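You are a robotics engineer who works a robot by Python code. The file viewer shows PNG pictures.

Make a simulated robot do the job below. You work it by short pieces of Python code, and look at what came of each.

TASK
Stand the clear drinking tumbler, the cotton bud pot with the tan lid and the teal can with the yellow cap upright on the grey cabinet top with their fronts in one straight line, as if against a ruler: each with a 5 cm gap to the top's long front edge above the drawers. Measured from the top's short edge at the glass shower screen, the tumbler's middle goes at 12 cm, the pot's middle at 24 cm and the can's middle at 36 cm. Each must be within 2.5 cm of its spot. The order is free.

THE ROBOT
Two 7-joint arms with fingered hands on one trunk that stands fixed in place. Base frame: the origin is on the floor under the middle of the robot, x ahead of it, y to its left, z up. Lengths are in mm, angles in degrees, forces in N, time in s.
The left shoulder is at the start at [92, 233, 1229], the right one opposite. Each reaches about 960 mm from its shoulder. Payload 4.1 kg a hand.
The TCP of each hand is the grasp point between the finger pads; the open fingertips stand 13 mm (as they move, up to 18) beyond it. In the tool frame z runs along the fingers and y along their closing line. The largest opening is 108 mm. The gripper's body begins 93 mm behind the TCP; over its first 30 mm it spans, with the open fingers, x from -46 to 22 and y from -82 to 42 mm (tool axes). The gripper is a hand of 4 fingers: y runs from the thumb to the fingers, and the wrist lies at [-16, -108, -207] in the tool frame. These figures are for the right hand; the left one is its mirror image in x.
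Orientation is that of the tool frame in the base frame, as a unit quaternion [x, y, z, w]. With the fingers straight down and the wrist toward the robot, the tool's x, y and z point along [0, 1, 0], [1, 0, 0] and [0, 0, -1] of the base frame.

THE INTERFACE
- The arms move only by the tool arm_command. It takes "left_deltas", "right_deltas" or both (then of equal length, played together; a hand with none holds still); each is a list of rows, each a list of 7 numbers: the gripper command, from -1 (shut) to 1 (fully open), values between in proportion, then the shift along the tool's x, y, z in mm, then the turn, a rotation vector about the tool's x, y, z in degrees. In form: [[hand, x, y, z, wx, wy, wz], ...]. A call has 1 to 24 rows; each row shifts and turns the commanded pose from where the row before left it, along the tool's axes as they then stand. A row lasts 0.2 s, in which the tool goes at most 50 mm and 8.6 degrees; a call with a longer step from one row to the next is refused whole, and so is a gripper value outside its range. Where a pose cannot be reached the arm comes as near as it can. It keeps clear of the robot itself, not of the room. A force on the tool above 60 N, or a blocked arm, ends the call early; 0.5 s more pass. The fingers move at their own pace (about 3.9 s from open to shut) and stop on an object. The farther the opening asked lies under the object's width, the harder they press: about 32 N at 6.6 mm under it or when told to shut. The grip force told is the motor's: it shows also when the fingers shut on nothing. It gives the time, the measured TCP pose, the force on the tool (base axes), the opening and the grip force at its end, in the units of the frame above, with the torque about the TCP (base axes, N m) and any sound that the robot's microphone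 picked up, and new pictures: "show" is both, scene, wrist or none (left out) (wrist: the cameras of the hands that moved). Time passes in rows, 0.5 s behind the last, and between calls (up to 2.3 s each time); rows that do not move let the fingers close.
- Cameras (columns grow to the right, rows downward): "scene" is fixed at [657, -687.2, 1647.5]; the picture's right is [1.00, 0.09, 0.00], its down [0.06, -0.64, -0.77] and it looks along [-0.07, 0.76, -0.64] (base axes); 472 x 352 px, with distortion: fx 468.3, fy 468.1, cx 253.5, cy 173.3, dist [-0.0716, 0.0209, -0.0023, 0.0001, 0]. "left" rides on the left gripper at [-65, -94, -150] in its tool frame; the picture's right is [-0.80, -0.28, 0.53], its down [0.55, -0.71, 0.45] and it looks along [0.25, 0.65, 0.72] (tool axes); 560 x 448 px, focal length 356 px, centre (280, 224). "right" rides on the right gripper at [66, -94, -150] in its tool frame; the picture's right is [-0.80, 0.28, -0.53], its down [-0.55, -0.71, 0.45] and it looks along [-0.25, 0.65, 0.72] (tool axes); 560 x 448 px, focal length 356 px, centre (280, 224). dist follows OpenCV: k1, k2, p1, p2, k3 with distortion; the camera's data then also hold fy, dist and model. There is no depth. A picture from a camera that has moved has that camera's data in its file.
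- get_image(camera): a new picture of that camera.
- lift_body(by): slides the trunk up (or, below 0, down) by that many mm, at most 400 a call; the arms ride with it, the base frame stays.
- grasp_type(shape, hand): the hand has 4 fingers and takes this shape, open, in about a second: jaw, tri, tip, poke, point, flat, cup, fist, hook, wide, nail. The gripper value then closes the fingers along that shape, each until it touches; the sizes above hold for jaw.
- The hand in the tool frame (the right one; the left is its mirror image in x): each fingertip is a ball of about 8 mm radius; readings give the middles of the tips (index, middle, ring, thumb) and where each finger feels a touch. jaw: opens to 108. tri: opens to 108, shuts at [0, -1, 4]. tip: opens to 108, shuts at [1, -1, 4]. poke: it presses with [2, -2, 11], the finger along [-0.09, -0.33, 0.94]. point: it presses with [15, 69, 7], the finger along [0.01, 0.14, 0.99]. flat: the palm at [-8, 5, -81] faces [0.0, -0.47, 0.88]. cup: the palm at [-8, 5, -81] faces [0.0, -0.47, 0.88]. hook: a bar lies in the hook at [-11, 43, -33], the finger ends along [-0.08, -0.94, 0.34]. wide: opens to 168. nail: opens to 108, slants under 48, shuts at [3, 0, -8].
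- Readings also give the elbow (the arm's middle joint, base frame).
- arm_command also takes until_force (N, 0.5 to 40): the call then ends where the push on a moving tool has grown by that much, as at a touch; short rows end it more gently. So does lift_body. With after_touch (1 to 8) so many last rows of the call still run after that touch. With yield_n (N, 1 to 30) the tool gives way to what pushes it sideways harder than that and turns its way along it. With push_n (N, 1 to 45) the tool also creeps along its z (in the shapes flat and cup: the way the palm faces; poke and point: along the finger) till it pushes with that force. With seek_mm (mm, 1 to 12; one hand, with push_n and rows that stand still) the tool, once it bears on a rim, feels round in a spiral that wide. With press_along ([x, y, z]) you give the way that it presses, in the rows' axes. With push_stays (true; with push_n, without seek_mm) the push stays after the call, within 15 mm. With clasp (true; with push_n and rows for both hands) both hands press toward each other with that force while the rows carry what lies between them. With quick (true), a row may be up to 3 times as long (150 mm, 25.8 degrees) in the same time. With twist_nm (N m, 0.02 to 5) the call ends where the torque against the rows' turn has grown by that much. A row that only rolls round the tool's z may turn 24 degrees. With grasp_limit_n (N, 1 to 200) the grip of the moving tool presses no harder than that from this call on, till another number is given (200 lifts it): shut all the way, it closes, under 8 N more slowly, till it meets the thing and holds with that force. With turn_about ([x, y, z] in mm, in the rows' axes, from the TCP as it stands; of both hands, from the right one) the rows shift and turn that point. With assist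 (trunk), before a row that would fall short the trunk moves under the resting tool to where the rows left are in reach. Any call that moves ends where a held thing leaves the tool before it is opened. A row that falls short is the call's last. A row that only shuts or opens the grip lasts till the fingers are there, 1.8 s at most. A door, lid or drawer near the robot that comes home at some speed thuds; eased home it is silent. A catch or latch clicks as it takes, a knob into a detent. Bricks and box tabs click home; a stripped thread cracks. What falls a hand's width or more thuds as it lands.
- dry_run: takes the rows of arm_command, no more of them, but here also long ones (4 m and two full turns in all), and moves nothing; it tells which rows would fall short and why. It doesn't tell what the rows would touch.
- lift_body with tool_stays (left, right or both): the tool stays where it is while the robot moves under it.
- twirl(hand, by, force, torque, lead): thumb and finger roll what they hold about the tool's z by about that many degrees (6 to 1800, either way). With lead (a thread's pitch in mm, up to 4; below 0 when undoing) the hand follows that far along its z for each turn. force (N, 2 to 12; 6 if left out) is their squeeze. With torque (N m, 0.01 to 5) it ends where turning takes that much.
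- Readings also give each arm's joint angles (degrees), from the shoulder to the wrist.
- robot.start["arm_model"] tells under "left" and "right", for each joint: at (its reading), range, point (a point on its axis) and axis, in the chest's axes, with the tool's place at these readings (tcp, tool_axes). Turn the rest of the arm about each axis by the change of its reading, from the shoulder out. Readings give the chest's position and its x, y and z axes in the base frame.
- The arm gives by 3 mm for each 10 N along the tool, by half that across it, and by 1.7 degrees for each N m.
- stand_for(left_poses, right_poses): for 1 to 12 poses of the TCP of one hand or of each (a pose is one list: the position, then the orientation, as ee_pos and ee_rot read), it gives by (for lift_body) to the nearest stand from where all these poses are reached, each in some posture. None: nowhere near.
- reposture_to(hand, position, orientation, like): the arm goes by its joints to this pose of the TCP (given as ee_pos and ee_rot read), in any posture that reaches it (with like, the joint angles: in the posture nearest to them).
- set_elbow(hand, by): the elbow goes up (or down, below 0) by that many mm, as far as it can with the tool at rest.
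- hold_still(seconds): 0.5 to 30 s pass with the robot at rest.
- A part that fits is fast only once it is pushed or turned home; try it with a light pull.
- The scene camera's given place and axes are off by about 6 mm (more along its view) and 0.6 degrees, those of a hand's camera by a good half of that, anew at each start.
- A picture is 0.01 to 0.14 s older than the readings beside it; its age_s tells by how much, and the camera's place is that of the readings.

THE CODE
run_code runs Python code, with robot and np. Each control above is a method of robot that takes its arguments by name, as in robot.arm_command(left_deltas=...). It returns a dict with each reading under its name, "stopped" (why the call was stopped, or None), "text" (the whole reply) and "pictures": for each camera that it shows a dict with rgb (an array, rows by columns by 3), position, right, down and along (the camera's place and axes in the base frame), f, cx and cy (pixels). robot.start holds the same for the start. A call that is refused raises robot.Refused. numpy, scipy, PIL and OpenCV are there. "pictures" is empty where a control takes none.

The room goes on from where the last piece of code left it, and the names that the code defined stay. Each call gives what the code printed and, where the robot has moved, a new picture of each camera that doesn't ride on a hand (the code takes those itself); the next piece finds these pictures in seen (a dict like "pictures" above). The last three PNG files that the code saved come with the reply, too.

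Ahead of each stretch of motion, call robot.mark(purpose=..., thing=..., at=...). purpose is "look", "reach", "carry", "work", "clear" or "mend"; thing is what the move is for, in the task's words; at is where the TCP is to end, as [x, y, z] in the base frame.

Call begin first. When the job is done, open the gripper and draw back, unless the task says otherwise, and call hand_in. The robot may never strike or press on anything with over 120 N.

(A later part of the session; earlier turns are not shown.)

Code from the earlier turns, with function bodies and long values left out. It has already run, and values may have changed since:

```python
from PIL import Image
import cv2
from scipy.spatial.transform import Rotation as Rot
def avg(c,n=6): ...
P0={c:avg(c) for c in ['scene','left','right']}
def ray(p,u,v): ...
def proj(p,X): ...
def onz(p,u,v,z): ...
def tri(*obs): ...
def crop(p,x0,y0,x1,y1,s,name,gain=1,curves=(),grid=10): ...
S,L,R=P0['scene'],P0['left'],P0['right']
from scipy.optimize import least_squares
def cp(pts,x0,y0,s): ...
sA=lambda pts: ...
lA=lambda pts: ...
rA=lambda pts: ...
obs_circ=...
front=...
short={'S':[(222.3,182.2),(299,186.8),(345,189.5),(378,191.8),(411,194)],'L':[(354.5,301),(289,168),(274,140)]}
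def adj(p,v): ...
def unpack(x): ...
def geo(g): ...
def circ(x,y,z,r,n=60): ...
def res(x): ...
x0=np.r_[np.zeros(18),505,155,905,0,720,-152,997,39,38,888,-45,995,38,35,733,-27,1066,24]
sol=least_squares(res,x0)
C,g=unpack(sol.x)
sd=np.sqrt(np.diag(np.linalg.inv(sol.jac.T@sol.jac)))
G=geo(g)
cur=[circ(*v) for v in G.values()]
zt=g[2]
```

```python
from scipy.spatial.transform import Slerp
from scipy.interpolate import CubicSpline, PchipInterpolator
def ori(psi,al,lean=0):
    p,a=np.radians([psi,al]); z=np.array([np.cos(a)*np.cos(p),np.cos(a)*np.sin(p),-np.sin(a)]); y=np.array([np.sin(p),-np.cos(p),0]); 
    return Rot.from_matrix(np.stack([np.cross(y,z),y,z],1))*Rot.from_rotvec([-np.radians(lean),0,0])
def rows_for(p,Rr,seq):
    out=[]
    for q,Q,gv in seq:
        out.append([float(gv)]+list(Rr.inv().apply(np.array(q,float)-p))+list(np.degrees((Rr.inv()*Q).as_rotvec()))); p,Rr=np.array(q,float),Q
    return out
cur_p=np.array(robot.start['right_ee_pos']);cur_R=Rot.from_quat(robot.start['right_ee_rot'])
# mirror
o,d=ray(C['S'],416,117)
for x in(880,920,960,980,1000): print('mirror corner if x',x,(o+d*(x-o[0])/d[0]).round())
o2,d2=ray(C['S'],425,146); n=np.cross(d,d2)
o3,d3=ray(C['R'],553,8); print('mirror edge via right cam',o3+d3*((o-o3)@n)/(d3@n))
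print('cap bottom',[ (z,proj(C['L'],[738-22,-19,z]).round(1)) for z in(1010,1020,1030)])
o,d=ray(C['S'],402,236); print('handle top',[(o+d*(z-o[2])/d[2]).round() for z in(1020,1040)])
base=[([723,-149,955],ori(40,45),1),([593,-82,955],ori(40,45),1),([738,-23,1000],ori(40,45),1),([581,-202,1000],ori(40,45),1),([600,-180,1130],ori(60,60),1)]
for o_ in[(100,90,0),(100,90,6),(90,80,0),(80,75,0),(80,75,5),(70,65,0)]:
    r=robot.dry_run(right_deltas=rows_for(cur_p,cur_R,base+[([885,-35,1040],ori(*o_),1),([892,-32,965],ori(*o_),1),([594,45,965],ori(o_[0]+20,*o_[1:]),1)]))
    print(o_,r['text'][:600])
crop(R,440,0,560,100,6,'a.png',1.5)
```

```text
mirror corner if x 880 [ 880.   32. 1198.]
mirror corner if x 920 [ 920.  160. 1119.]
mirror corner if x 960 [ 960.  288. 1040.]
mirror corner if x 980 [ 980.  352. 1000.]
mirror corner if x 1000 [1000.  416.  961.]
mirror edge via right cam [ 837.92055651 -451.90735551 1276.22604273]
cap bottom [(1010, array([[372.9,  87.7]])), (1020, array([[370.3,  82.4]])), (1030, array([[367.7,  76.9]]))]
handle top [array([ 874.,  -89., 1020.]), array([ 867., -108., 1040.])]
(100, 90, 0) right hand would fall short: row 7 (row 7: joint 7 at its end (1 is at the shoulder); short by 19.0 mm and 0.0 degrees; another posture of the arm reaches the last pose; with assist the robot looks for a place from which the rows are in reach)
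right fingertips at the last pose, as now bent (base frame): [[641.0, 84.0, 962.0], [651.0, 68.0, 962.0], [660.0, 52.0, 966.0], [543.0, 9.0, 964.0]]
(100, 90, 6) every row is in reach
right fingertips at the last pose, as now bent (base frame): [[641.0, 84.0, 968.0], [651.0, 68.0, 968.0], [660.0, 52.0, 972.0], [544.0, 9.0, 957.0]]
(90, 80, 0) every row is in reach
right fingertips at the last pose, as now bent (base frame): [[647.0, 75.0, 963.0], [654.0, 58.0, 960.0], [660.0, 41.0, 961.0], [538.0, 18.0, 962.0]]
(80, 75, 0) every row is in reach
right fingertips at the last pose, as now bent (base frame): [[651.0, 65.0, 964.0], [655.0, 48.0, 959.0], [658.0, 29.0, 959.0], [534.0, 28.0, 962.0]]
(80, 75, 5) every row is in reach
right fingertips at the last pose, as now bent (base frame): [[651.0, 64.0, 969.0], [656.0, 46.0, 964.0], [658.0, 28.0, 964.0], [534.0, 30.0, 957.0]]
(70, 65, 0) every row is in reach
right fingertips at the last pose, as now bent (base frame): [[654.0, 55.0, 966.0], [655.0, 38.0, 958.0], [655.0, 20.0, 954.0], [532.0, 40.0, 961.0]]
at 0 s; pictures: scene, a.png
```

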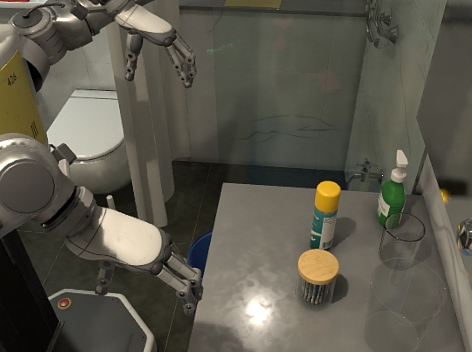

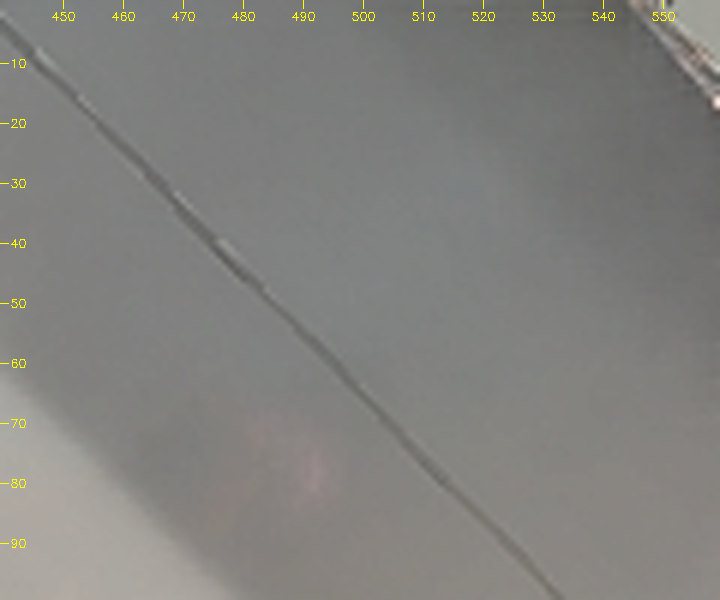

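```python
o,d=ray(C['S'],445,195); q=o+d*(1060-o[2])/d[2]; print('cap mirrored',q.round(),'mirror x',(q[0]+738)/2)
st={'p':cur_p,'R':cur_R,'g':1.0}
gw=lambda w:float(np.clip(w/54-1,-1,1))
def upd(r):
    st['p']=np.array(r['right_ee_pos']);st['R']=Rot.from_quat(r['right_ee_rot']);st['r']=r
    print('\n'.join(l for l in r['text'].split('\n') if not l.startswith(('left','chest axes','trunk'))))
def plan(wps,g=None,v=40,w=7,ramp=2.5):
    Ps=np.array([st['p']]+[np.array(a,float) for a,_ in wps]); Rs=Rot.concatenate([st['R']]+[b for _,b in wps])
    seg=[max(np.linalg.norm(Ps[i+1]-Ps[i])/v,np.degrees((Rs[i].inv()*Rs[i+1]).magnitude())/w,1e-3) for i in range(len(wps))]
    t=np.r_[0,np.cumsum(seg)]; f=PchipInterpolator(t,Ps); rv=PchipInterpolator(t,(Rs*Rs[0].inv()).as_rotvec())
    tt=np.linspace(0,t[-1],600); pp=f(tt); rr=Rot.from_rotvec(rv(tt))
    s=np.r_[0,np.cumsum(np.maximum(np.linalg.norm(np.diff(pp,axis=0),axis=1)/v,np.degrees((rr[:-1].inv()*rr[1:]).magnitude())/w)+1e-9)]
    n=1
    while True:
        k=np.arange(n); sp=np.minimum(1,np.minimum(k+.7,n-k-.3)/ramp)
        if sp.sum()>=s[-1]: break
        n+=1
    ts=np.interp(np.cumsum(sp)/sp.sum()*s[-1],s,tt); g=st['g'] if g is None else g
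    return [(f(a),Rot.from_rotvec(rv(a))*Rs[0],g) for a in ts]
def run(seq,**kw):
    rows=rows_for(st['p'],st['R'],seq); r=robot.arm_command(right_deltas=rows,**kw); st['g']=seq[-1][2]; upd(r); return r
def dry(seq): 
    t=robot.dry_run(right_deltas=rows_for(st['p'],st['R'],seq))['text']; print(len(seq),t); return t.startswith('every row')
def grip(g,n=1,**kw):
    r=robot.arm_command(right_deltas=[[g,0,0,0,0,0,0]]*n,**kw); st['g']=g; upd(r); return r
Rg=ori(40,45); zg=Rg.apply([0,0,1])
pot_g=np.array([723.5,-149,957.]); pre=pot_g-85*zg
seq=plan([(pre,Rg)],g=gw(98))
if dry(seq):
    robot.mark(purpose='reach',thing='cotton bud pot with the tan lid',at=pot_g.tolist())
    r=run(seq); R1=avg('right',4)
    crop(R1,0,0,560,448,2,'a.png',1.2,cur,grid=40)
```

```text
cap mirrored [ 958.  -14. 1060.] mirror x 847.7540938218439
12 every row is in reach
right fingertips at the last pose, as now bent (base frame): [[722.0, -228.0, 1022.0], [713.0, -237.0, 1008.0], [701.0, -247.0, 998.0], [634.0, -143.0, 1011.0]]
time: 3.5
right_ee_pos: [677.5, -187.0, 1017.7]
right_ee_rot: [0.867, 0.319, 0.36, -0.129]
right_force: [-0.3, 0.4, -0.4]
right_wrist_torque: [-0.03, -0.01, 0.02]
right_gripper_width: 100.2
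right_grip_force: 0.0
right_shape: jaw
right_fingertips: [[8.3, 54.0, 5.9], [-10.3, 57.6, 4.2], [-27.7, 57.8, 0.1], [-6.7, -55.8, 2.6]]
right_joint angles: [44.2, 51.1, -30.0, 118.1, -154.8, 87.0, -64.5]
right_elbow: [333.9, -493.7, 1067.6]
right joints allow a turn about the tool's z of: [310.0, -190.0]
chest position: [4.0, -0.5, 1207.5]
at 4 s; pictures: scene, a.png
```

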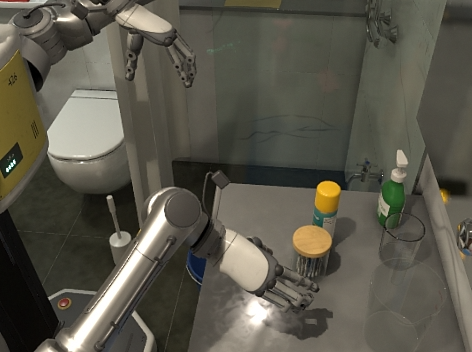

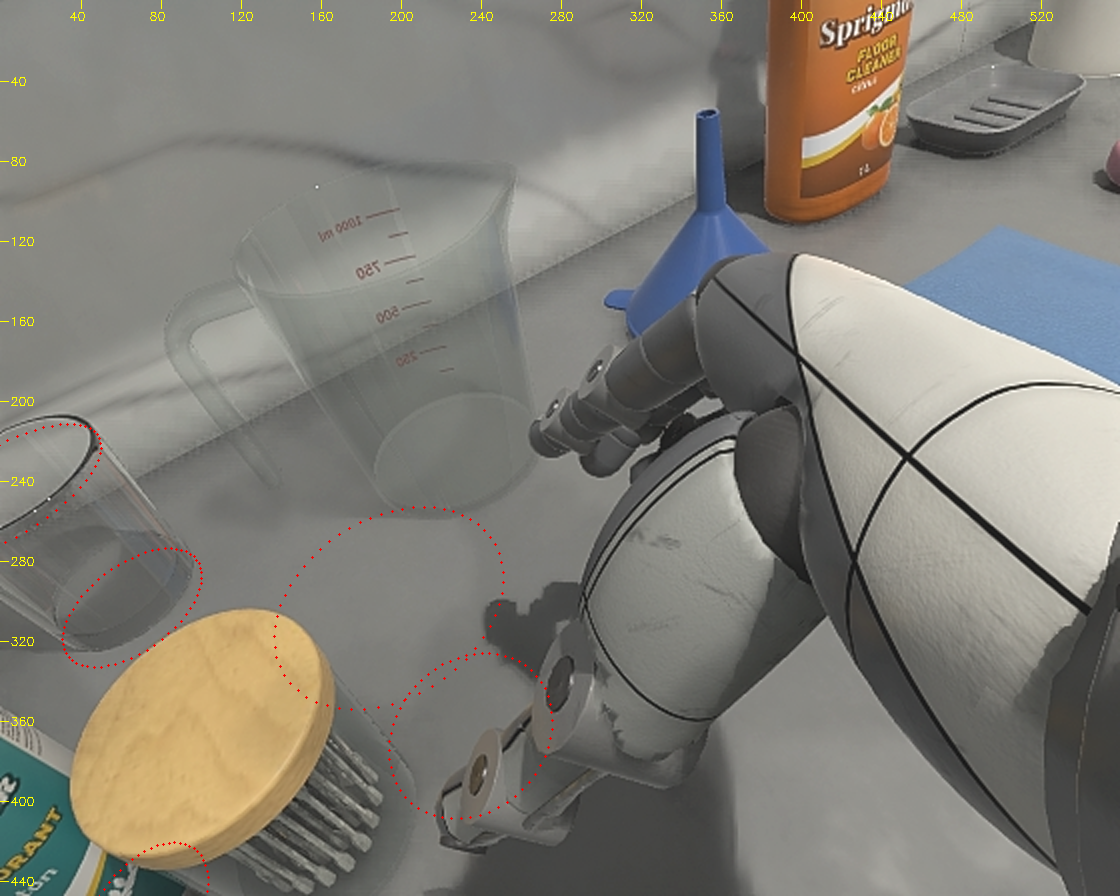

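```python
print(r['text'])
def withcal(p,c):
    q=dict(C[c]); q['rgb']=p['rgb']; return q
S1=withcal(avg('scene'),'S'); L1raw=avg('left'); L1=adj(L1raw,sol.x[6:12])
print(L1raw['position'],R1['position'])
crop(S1,230,150,440,340,6,'a.png',1.3,cur)
crop(L1,290,0,520,150,6,'b.png',1.3,cur)
crop(R1,0,120,290,448,4,'c.png',1.5,grid=20)
for q,Q,_ in seq: print(q.round(),(q+Q.apply([[9,61,4],[-28,62,0],[-7,-61,2]])).round().tolist())
```

```text
time: 3.5
left_ee_pos: [392.3, 125.9, 1197.1]
left_ee_rot: [0.707, 0.707, 0.0, -0.001]
left_force: [-0.2, 0.5, 0.0]
left_wrist_torque: [-0.02, 0.02, 0.02]
left_gripper_width: 107.5
left_grip_force: 0.1
left_shape: jaw
left_fingertips: [[-8.8, 61.1, 3.4], [10.6, 61.6, 4.4], [28.6, 61.8, 0.1], [7.0, -61.0, 2.7]]
left_joint angles: [91.5, 57.4, -38.0, 134.9, -91.1, 113.5, -87.5]
left_elbow: [397.0, 443.3, 1329.3]
right_ee_pos: [677.5, -187.0, 1017.7]
right_ee_rot: [0.867, 0.319, 0.36, -0.129]
right_force: [-0.3, 0.4, -0.4]
right_wrist_torque: [-0.03, -0.01, 0.02]
right_gripper_width: 100.2
right_grip_force: 0.0
right_shape: jaw
right_fingertips: [[8.3, 54.0, 5.9], [-10.3, 57.6, 4.2], [-27.7, 57.8, 0.1], [-6.7, -55.8, 2.6]]
right_joint angles: [44.2, 51.1, -30.0, 118.1, -154.8, 87.0, -64.5]
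right_elbow: [333.9, -493.7, 1067.6]
right joints allow a turn about the tool's z of: [310.0, -190.0]
trunk travel left (down, up): [-715.0, 225.0]
chest position: [4.0, -0.5, 1207.5]
chest axes: [[1.0, 0.0, -0.0038], [0.0, 1.0, 0.0003], [0.0038, -0.0003, 1.0]]
[ 297.9   62.3 1349.2] [ 571.5 -152.3 1169.4]
[ 491. -328. 1134.] [[552.0, -320.0, 1131.0], [552.0, -358.0, 1134.0], [429.0, -334.0, 1131.0]]
[ 504. -318. 1126.] [[565.0, -314.0, 1124.0], [563.0, -351.0, 1125.0], [443.0, -320.0, 1121.0]]
[ 523. -304. 1114.] [[585.0, -304.0, 1114.0], [580.0, -341.0, 1113.0], [462.0, -300.0, 1107.0]]
[ 543. -289. 1101.] [[604.0, -295.0, 1104.0], [596.0, -331.0, 1100.0], [482.0, -280.0, 1093.0]]
[ 562. -274. 1089.] [[623.0, -286.0, 1093.0], [612.0, -321.0, 1086.0], [503.0, -260.0, 1080.0]]
[ 581. -260. 1077.] [[641.0, -277.0, 1082.0], [627.0, -310.0, 1072.0], [524.0, -240.0, 1067.0]]
[ 601. -245. 1065.] [[658.0, -267.0, 1071.0], [643.0, -298.0, 1058.0], [546.0, -220.0, 1055.0]]
[ 620. -231. 1053.] [[675.0, -258.0, 1059.0], [658.0, -287.0, 1043.0], [568.0, -200.0, 1043.0]]
[ 639. -216. 1041.] [[692.0, -248.0, 1046.0], [673.0, -274.0, 1028.0], [590.0, -180.0, 1032.0]]
[ 659. -202. 1029.] [[708.0, -238.0, 1033.0], [688.0, -261.0, 1012.0], [613.0, -161.0, 1021.0]]
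[ 672. -192. 1020.] [[719.0, -231.0, 1024.0], [698.0, -252.0, 1002.0], [629.0, -148.0, 1014.0]]
[ 677. -188. 1017.] [[724.0, -228.0, 1021.0], [702.0, -248.0, 997.0], [636.0, -143.0, 1011.0]]
at 4 s; pictures: a.png, b.png, c.png
```

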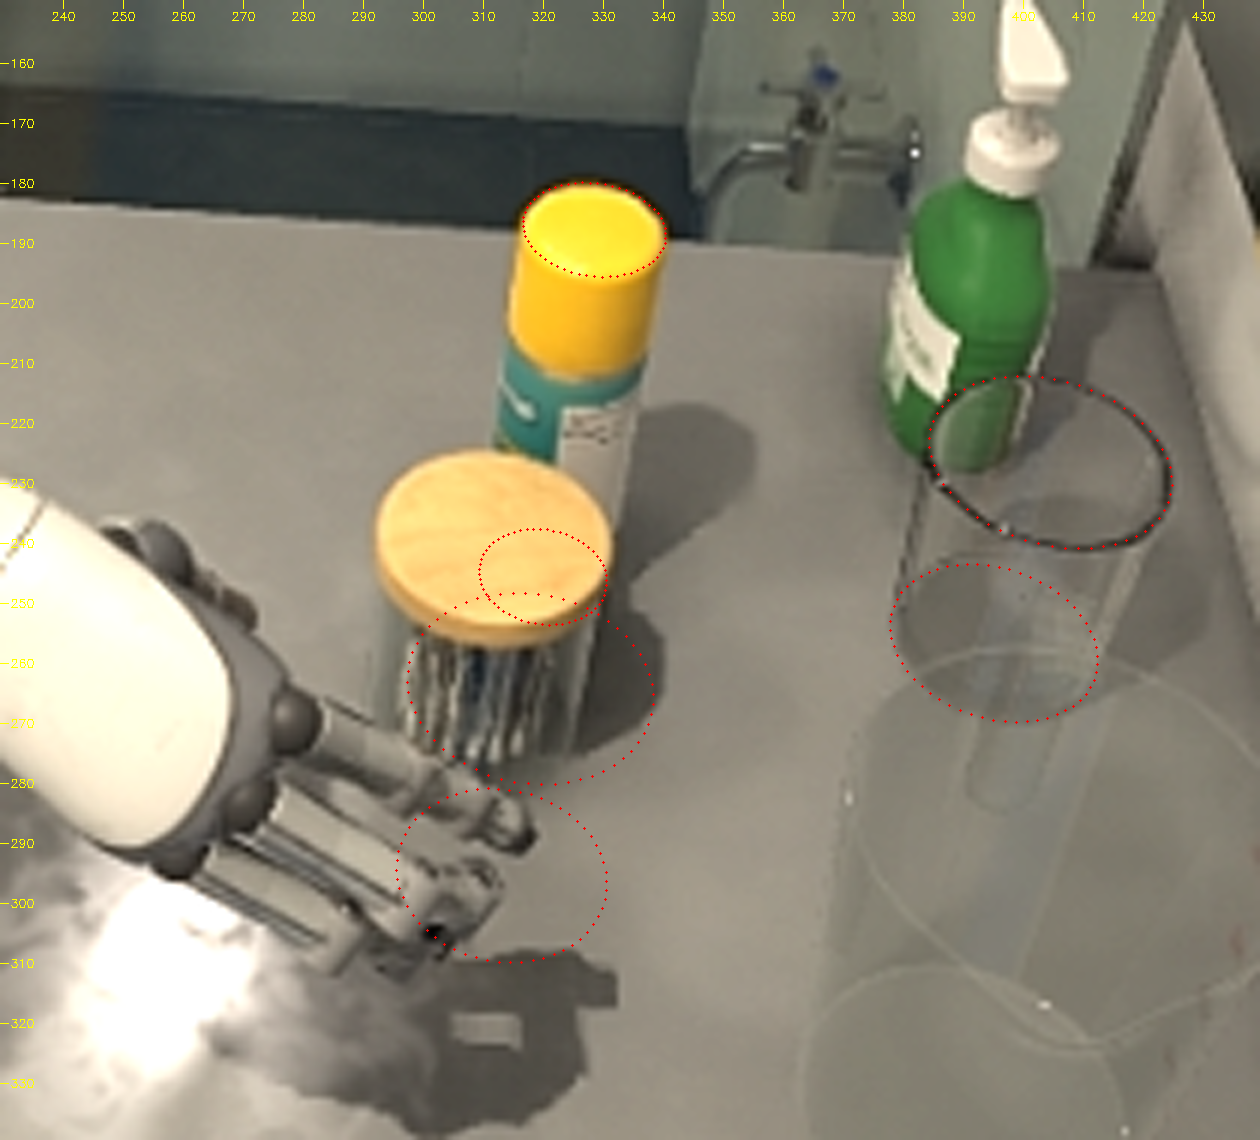

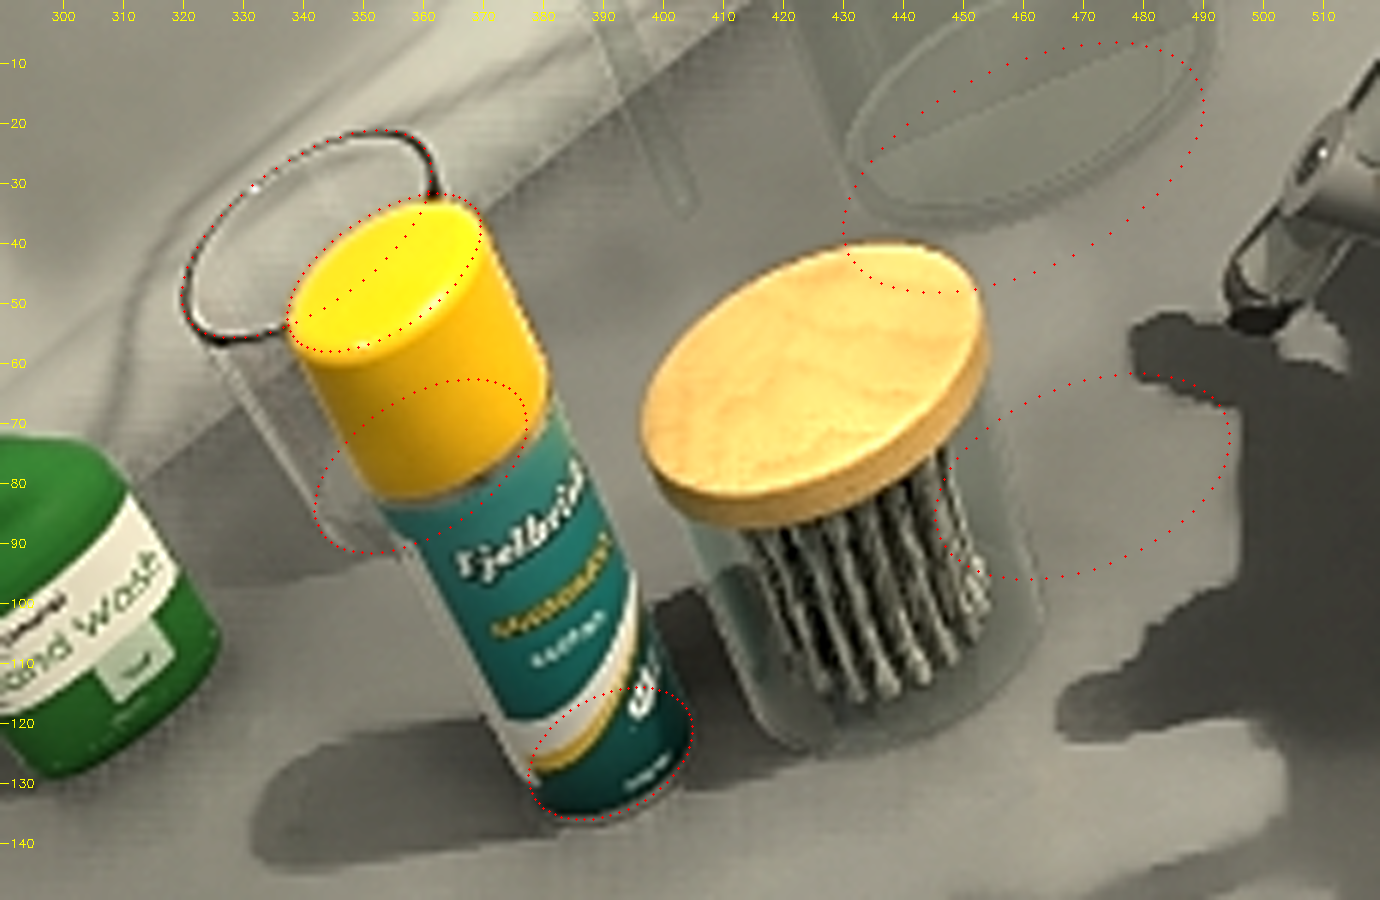

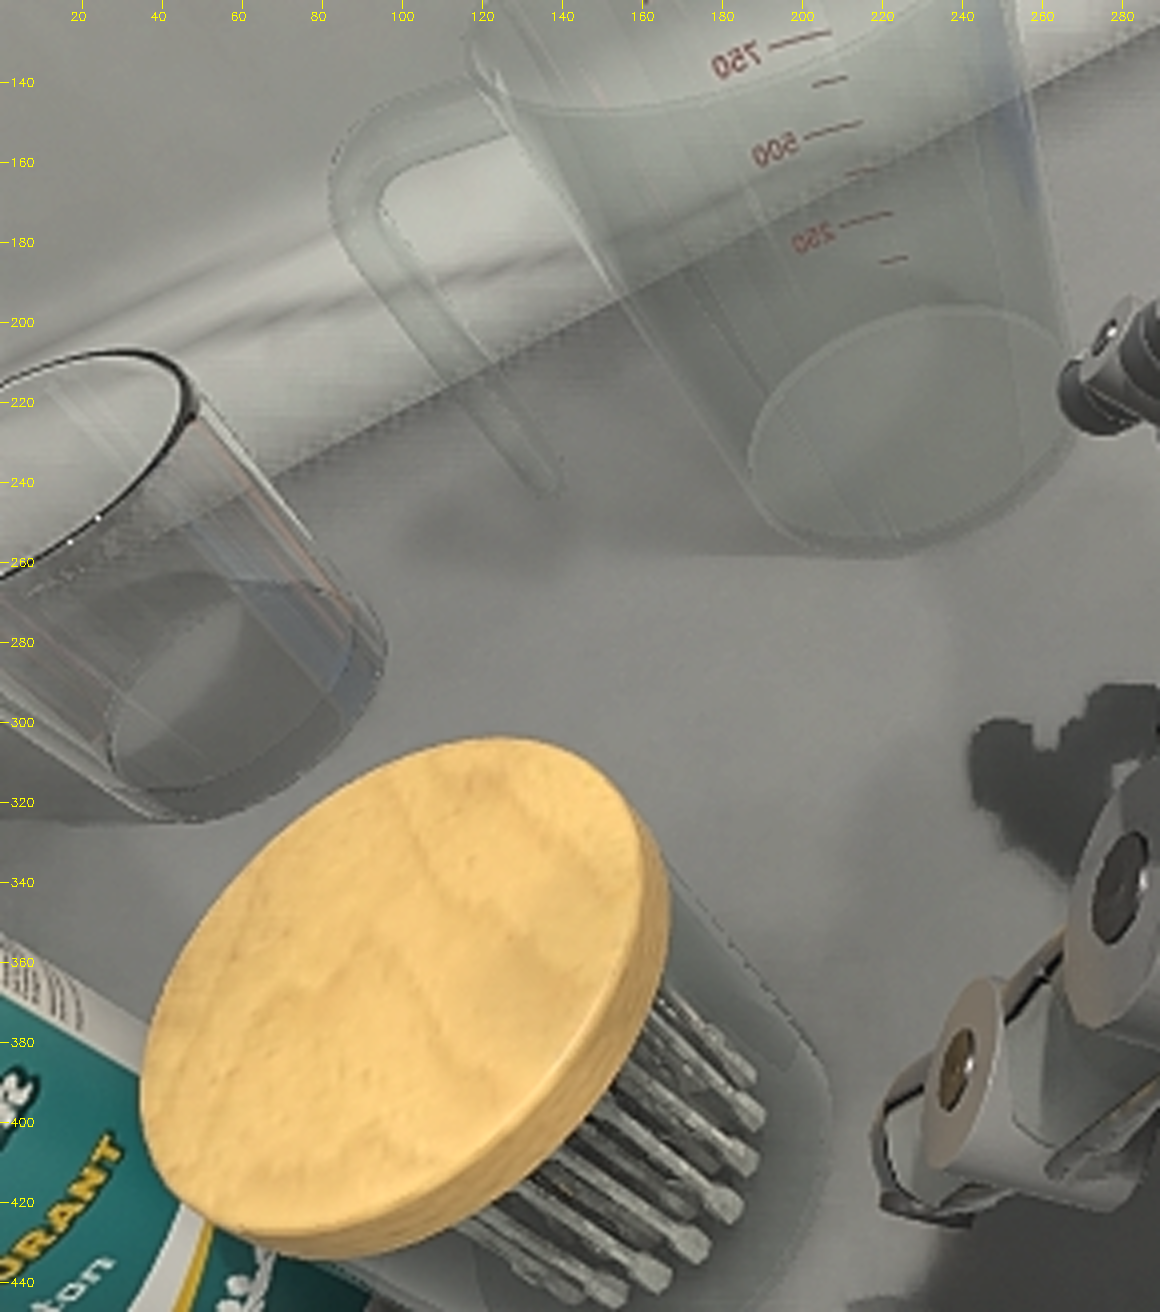

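```python
def adjm(p,p0,v):  # mount error found for p0, carried to p
    M=lambda a:np.stack([a['right'],a['down'],a['along']],1)
    T=M(p)@M(p0).T; return adj(p,np.r_[T@v[:3],T@v[3:]])
r1=lambda pts:cp(pts,0,120,4)
obs2={'lid2':[('S',cp([(376,528),(420,466),(490,450),(570,475),(612,545),(575,608),(500,627),(420,600)],230,150,6)),
 ('L',lA([(641,420),(690,335),(790,265),(885,241),(960,265),(981,315),(930,402),(830,475),(740,495),(670,475)])),
 ('R1',r1([(141,1090),(200,935),(350,785),(500,736),(600,772),(643,880),(590,1030),(450,1175),(300,1230),(190,1195)]))],
 'tumbrim':[('R1',r1([(0,385),(70,359),(130,353),(175,370),(186,405),(150,472),(98,517),(0,577)]))],
 'tumbbase':[('R1',r1([(388,655),(350,735),(270,798),(190,823),(130,808)]))]}
def cams(x):
    C,g=unpack(x[:36]); C['R1']=adj(adjm(R1,R,x[12:18]),x[38:44]); return C,g
def res2(x):
    out=list(res(x[:36]))+list(x[38:41]/1)+list(x[41:44]/.15); C,g=cams(x); G=geo(g); G['lid2']=(x[36],x[37],g[6],g[7])
    for k,l in obs2.items():
        a,b,z,r=G[k]
        for c,pts in l:
            for u,v in pts:
                X=onz(C[c],u,v,z); out.append((np.hypot(X[0]-a,X[1]-b)-r)/1.0)
    return np.array(out)
sol2=least_squares(res2,np.r_[sol.x,710,-95,np.zeros(6)]); C,g=cams(sol2.x)
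sd=np.sqrt(np.diag(np.linalg.inv(sol2.jac.T@sol2.jac)))
print(sol2.x[:18].round(2),sol2.x[36:].round(2)); print(dict(zip('cx,cy,zt,th,px,py,pz,pr,pr0,tx,ty,tz,tr,tr0,kx,ky,kz,kr'.split(','),zip(g.round(1).tolist(),sd[18:].round(1).tolist())))); print(np.abs(sol2.fun).max(),sol2.fun.std())
print('handle end',tri((C['S'],396,284),(C['R'],172,51),(C['L'],403,36),(C['R1'],136,242)))
for uv in[(81,168),(86,152),(100,143),(118,139)]:
    o,d=ray(C['R1'],*uv); print((o+d*(872-o[0])/d[0]).round())
print('tips in scene',proj(C['S'],st['p']+st['R'].apply(r['right_fingertips'])).round(1))
```

```text
[ 0.55 -6.23 -1.88  0.5  -0.41 -0.28  2.92  2.02 -1.34 -0.14 -0.06  0.24
 -0.56 -3.57  5.33 -0.21  0.   -0.17] [ 7.1756e+02 -9.2440e+01 -1.0600e+00 -3.0000e-02  8.0000e-02  1.0000e-02
  1.1000e-01  2.0000e-02]
{'cx': (511.0, 2.0), 'cy': (159.5, 2.6), 'zt': (903.0, 3.3), 'th': (0.2, 0.2), 'px': (728.5, 2.3), 'py': (-151.3, 1.3), 'pz': (996.1, 2.7), 'pr': (36.2, 0.3), 'pr0': (33.2, 0.6), 'tx': (898.5, 3.2), 'ty': (-39.9, 1.7), 'tz': (993.2, 2.8), 'tr': (38.6, 0.3), 'tr0': (35.0, 0.6), 'kx': (743.3, 2.5), 'ky': (-23.9, 1.6), 'kz': (1065.8, 2.5), 'kr': (22.3, 0.5)}
2.1308275061152977 0.6645801918322705
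handle end (array([ 882. , -132.8,  931.9]), [0.7, 2.0, 1.5, 2.3])
[ 872. -128. 1032.]
[ 872. -138. 1043.]
[ 872. -151. 1045.]
[ 872. -165. 1042.]
tips in scene [[314.8 287.8]
 [308.9 297.9]
 [301.3 305.9]
 [268.2 252.6]]
at 4 s; pictures: none, as the robot has not moved
```

```python
Rg=ori(52,45); zg=Rg.apply([0,0,1])
pot_g=np.array([717.,-92.5,954.]); pre=pot_g-62*zg
seq=plan([(pre,Rg),(pot_g,Rg)],v=24)
if dry(seq):
    robot.mark(purpose='reach',thing='cotton bud pot with the tan lid',at=pot_g.tolist())
    r=run(seq); R2=adjm(avg('right',4),R,sol2.x[12:18]); L2=adj(avg('left',4),sol2.x[6:12])
    G=geo(g); G['lidtop']=(717.5,-92.4,g[6],g[7]); G['potbase']=(717.5,-92.4,g[2],g[8]); cur=[circ(*v) for v in G.values()]
    crop(R2,0,0,560,448,2,'a.png',1.2,cur,grid=40); crop(L2,330,0,560,170,5,'b.png',1.2,cur)
```

```text
8 every row is in reach
right fingertips at the last pose, as now bent (base frame): [[764.0, -118.0, 956.0], [758.0, -131.0, 944.0], [749.0, -144.0, 934.0], [670.0, -60.0, 947.0]]
time: 6.0
right_ee_pos: [716.8, -93.2, 952.5]
right_ee_rot: [0.832, 0.401, 0.343, -0.17]
right_force: [0.1, -0.4, 0.4]
right_wrist_torque: [0.01, -0.05, 0.02]
right_gripper_width: 100.2
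right_grip_force: 0.2
right_shape: jaw
right_fingertips: [[8.3, 54.0, 5.9], [-10.3, 57.6, 4.2], [-27.7, 57.8, 0.1], [-6.7, -55.8, 2.6]]
right_joint angles: [45.8, 40.5, -37.1, 105.1, -158.4, 72.7, -71.2]
right_elbow: [360.7, -436.6, 1033.0]
right joints allow a turn about the tool's z of: [270.0, -180.0]
chest position: [4.3, -0.1, 1207.6]
at 6 s; pictures: scene, a.png, b.png
```

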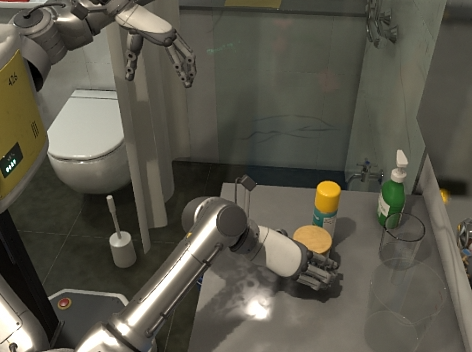

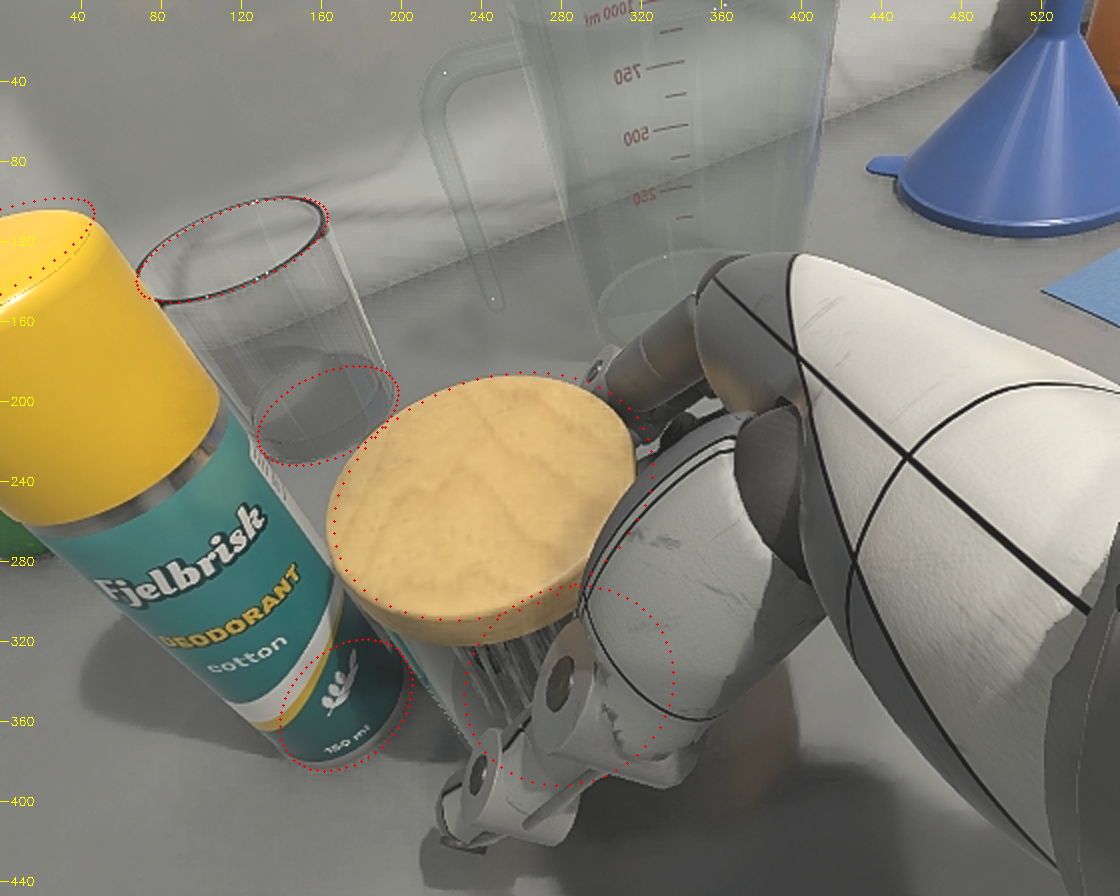

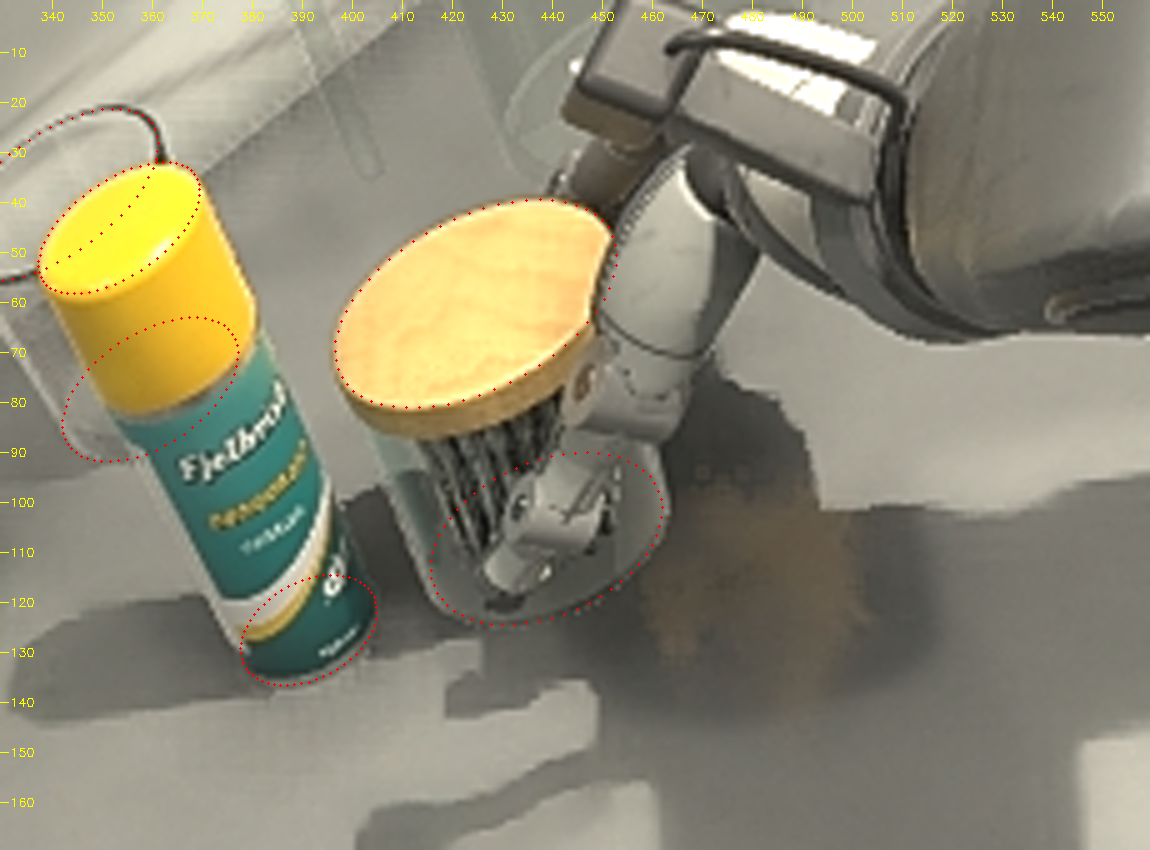

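```python
r=grip(-1,1,grasp_limit_n=10)
R3=adjm(avg('right',3),R,sol2.x[12:18]); L3=adj(avg('left',3),sol2.x[6:12])
crop(R3,0,0,560,448,2,'a.png',1.2,cur,grid=40); crop(L3,330,0,560,170,5,'b.png',1.2,cur)
```

```text
time: 7.9
right_ee_pos: [716.7, -93.2, 952.7]
right_ee_rot: [0.832, 0.401, 0.343, -0.17]
right_force: [-0.9, 0.2, 1.4]
right_mean force: [-0.16, 0.2, -0.23]
right_wrist_torque: [0.0, -0.06, -0.02]
right_gripper_width: 74.5
right_grip_force: 10.0
right_shape: jaw
right_fingertips: [[9.2, 52.1, 5.9], [-10.7, 44.6, 4.9], [-28.0, 45.5, 0.0], [-3.5, -36.7, 3.0]]
right_touch: [-, [-8.2, 39.6, 6.0], -, [-2.7, -30.5, 2.0]]
right_joint angles: [45.8, 40.5, -37.1, 105.1, -158.4, 72.7, -71.2]
right_elbow: [360.7, -436.6, 1033.0]
right joints allow a turn about the tool's z of: [270.0, -180.0]
chest position: [4.2, -0.1, 1207.6]
at 8 s; pictures: scene, a.png, b.png
```

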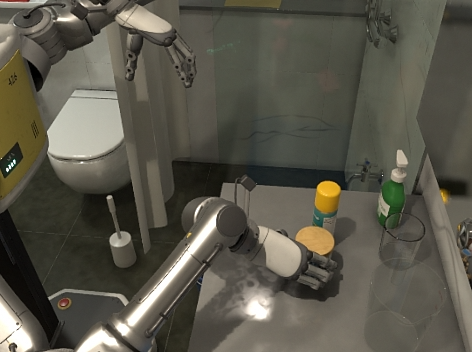

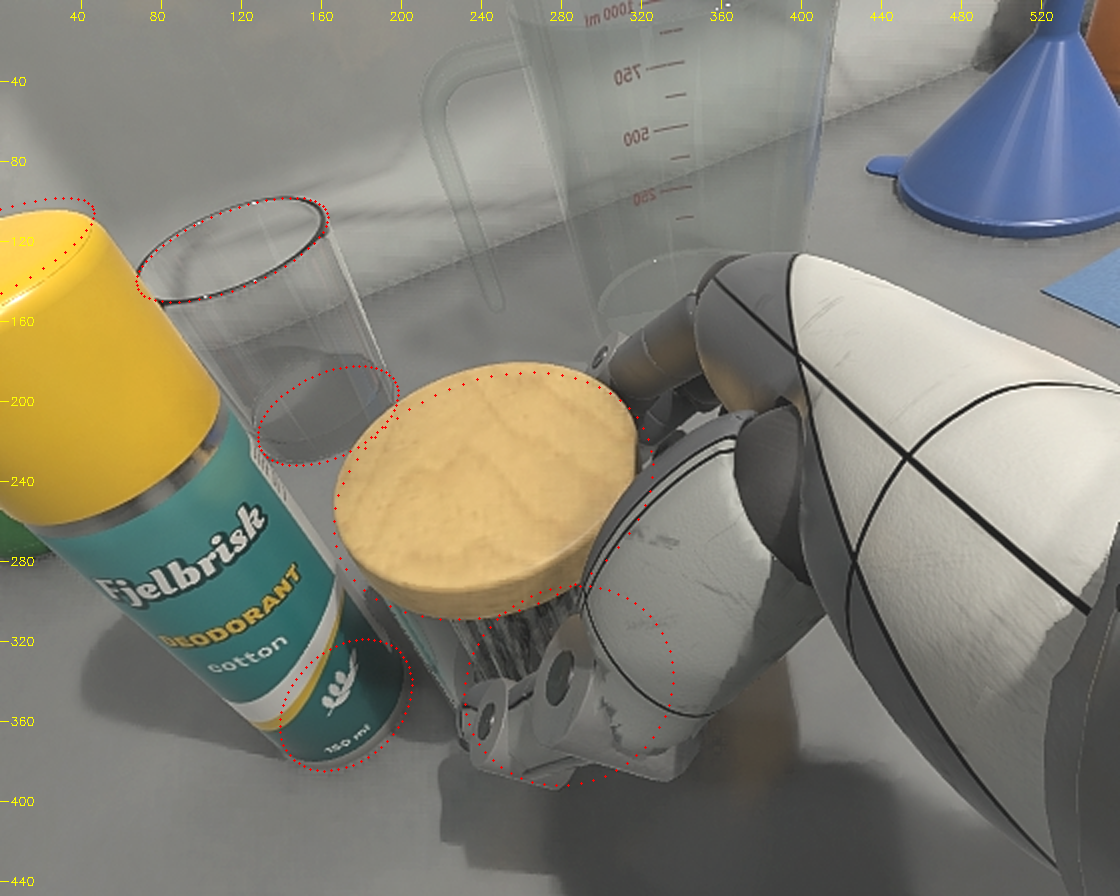

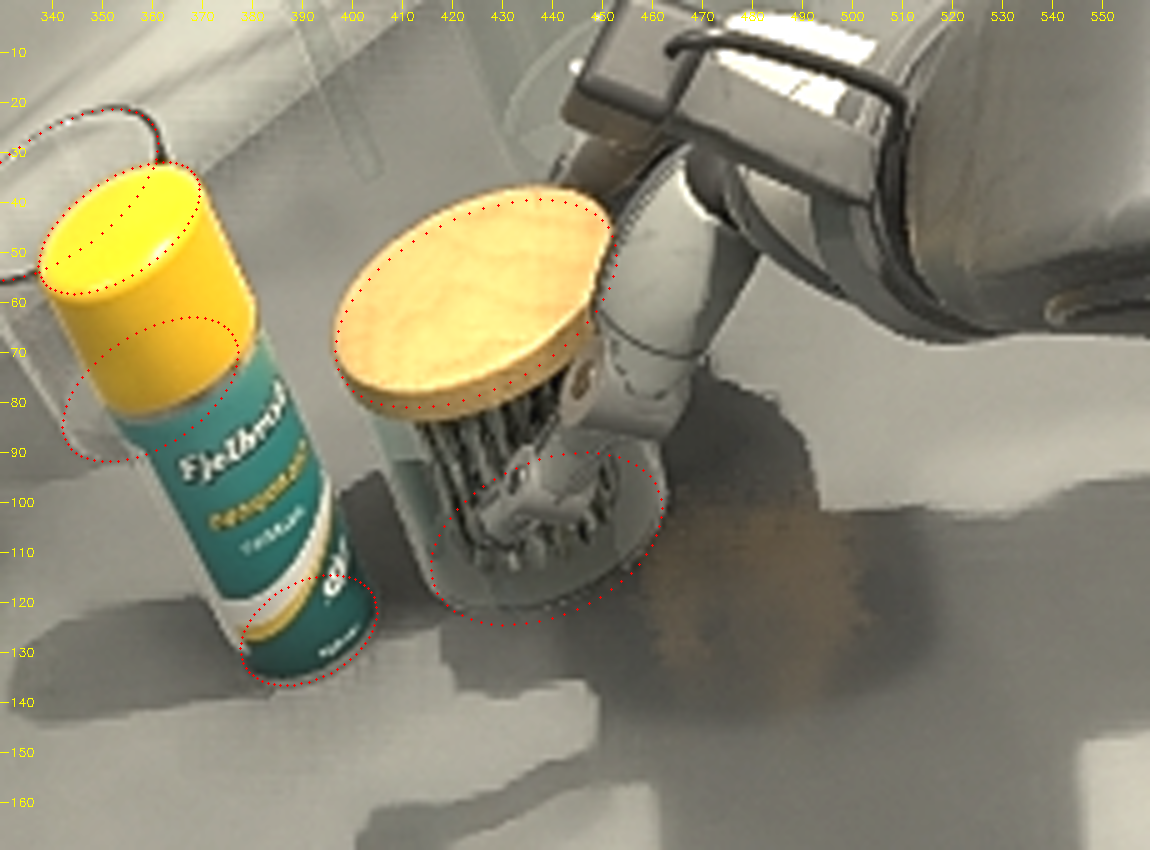

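```python
rr=robot.get_image(camera='scene'); print(rr['text'])
S3=withcal(avg('scene',4),'S'); crop(S3,230,170,380,320,7,'a.png',1.3,cur)
def fitcirc(obs,x0,rad,free_r=False):
    def f(x):
        n=np.array([x[3],x[4],1.]);n/=np.linalg.norm(n);out=[]
        for p,pts in obs:
            for u,v in pts:
                o,d=ray(p,u,v);X=o+d*((x[:3]-o)@n)/(d@n);out.append(np.linalg.norm(X-x[:3])-rad)
        return out
    s=least_squares(f,np.r_[x0,0,0]); return s.x[:3].round(1),np.degrees(s.x[3:]).round(1),np.std(s.fun).round(2)
h=lambda pts:cp(pts,0,0,2)
print(fitcirc([(R2,h([(326,530),(355,455),(430,396),(520,375),(600,400),(634,460),(590,550),(520,604),(440,620),(360,595)]))],[717,-92,996],36.2))
print(fitcirc([(R3,h([(335,505),(365,438),(440,382),(525,362),(605,385),(637,438),(595,520),(520,575),(445,591),(365,565)]))],[717,-92,996],36.2))
crop(R3,150,150,380,400,5,'b.png',1.3,grid=20)
```

```text
taken
(array([722. , -89.3, 992.9]), array([-0.3,  1.9]), np.float64(0.33))
(array([726.9, -92.4, 993.6]), array([1.5, 1.8]), np.float64(0.39))
at 8 s; pictures: a.png, b.png
```

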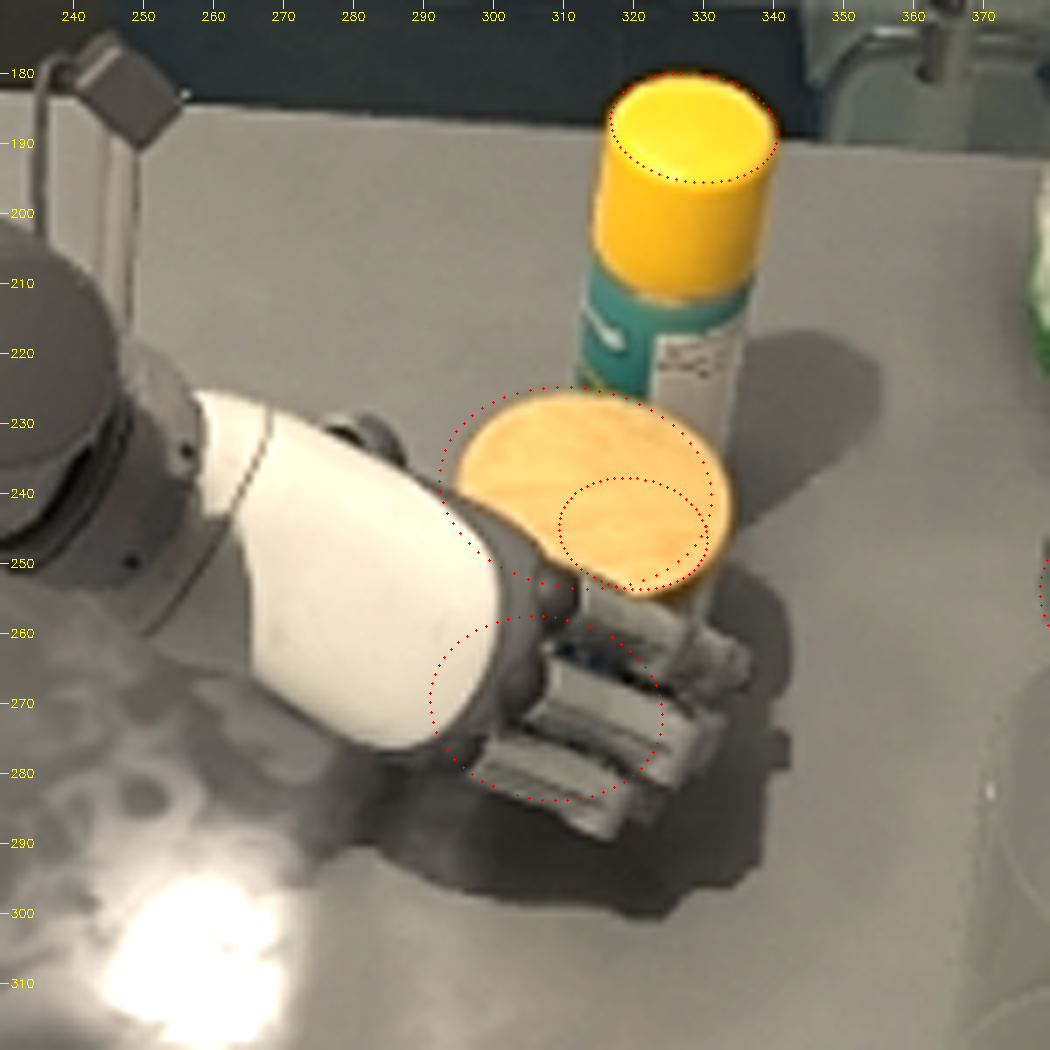

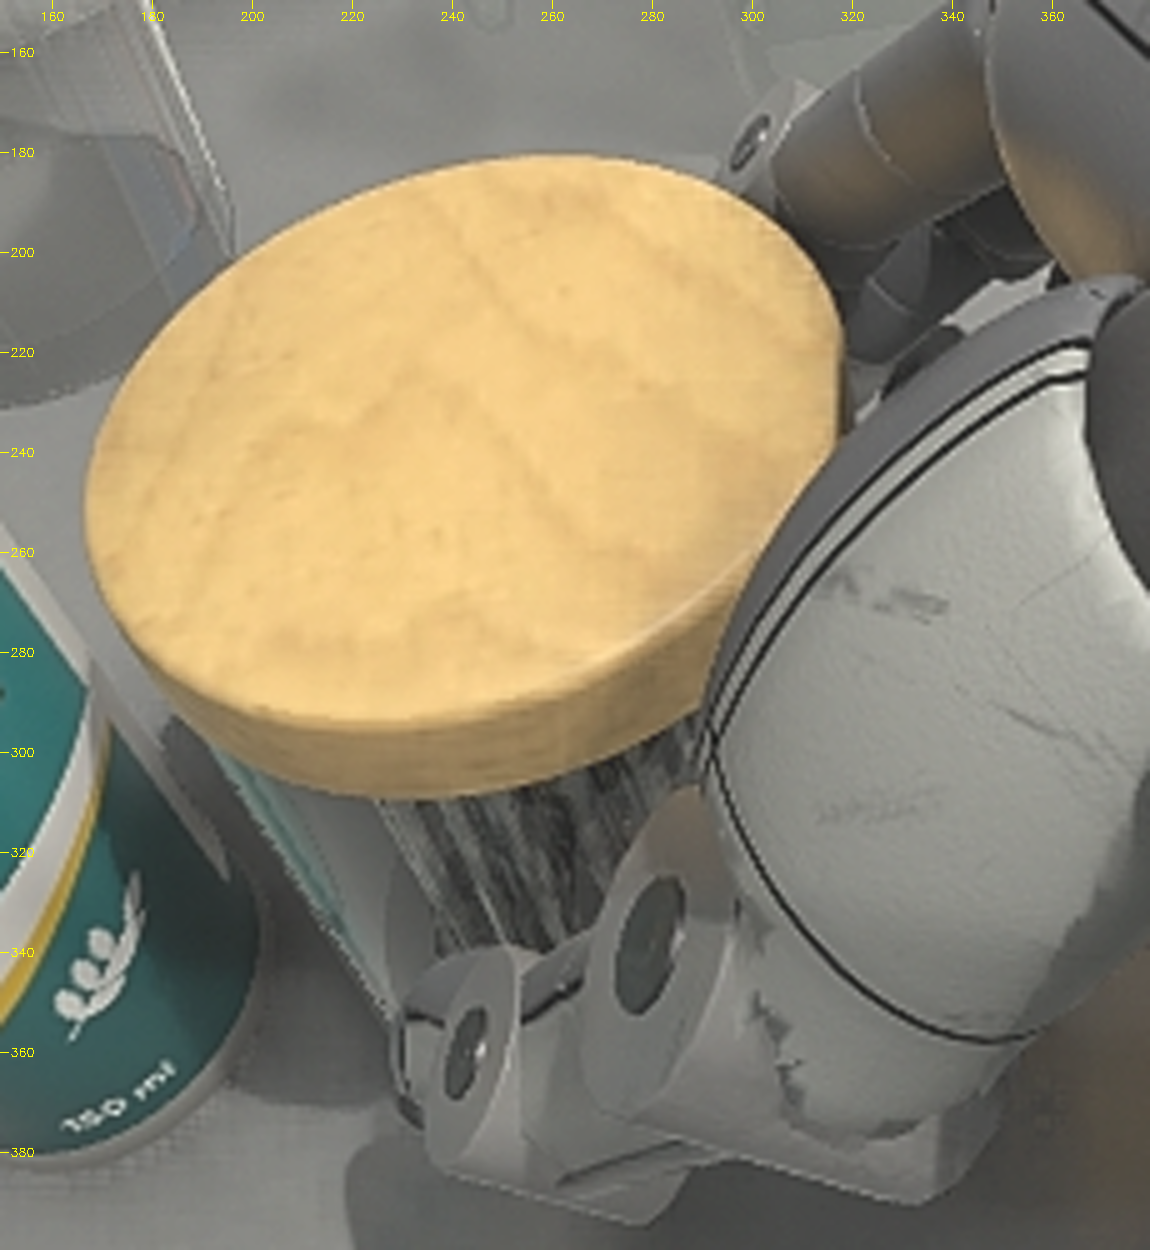

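```python
p=st['p'].copy(); tgt=np.array([590.5,-79.5,952.7])
seq=plan([(p+[-8,-3,20],Rg),((p+tgt)/2+[0,-3,30],Rg),(tgt+[0,0,12],Rg)],v=20)
if dry(seq):
    robot.mark(purpose='carry',thing='cotton bud pot with the tan lid',at=tgt.tolist())
    r=run(seq,grasp_limit_n=13)
    R4=adjm(avg('right',3),R,sol2.x[12:18]); L4=adj(avg('left',3),sol2.x[6:12])
    cur4=[circ(596.5,-80.3,915,33.2),circ(596.5,-80.3,1007,36.2)]
    crop(R4,0,0,560,448,2,'a.png',1.2,cur4,grid=40); crop(L4,300,0,560,320,3,'b.png',1.2,cur4,grid=20)
```

```text
10 every row is in reach
right fingertips at the last pose, as now bent (base frame): [[637.0, -103.0, 968.0], [623.0, -110.0, 956.0], [614.0, -123.0, 947.0], [560.0, -57.0, 961.0]]
time: 10.4
right_ee_pos: [590.2, -78.9, 966.8]
right_ee_rot: [0.83, 0.406, 0.344, -0.168]
right_force: [-1.0, 0.0, -0.7]
right_wrist_torque: [0.03, 0.05, -0.01]
right_gripper_width: 72.4
right_grip_force: 12.7
right_shape: jaw
right_fingertips: [[8.6, 47.9, 7.3], [-10.7, 44.6, 4.9], [-27.5, 44.9, 0.0], [-3.1, -36.1, 3.1]]
right_touch: [[10.7, 41.0, -10.0], [-9.8, 39.0, 5.1], -, [-3.4, -30.1, 2.8]]
right_joint angles: [40.8, 43.0, -38.6, 129.3, -162.5, 89.5, -62.7]
right_elbow: [334.2, -453.5, 1019.9]
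right joints allow a turn about the tool's z of: [280.0, -10.0]
chest position: [3.7, -0.4, 1208.9]
at 10 s; pictures: scene, a.png, b.png
```

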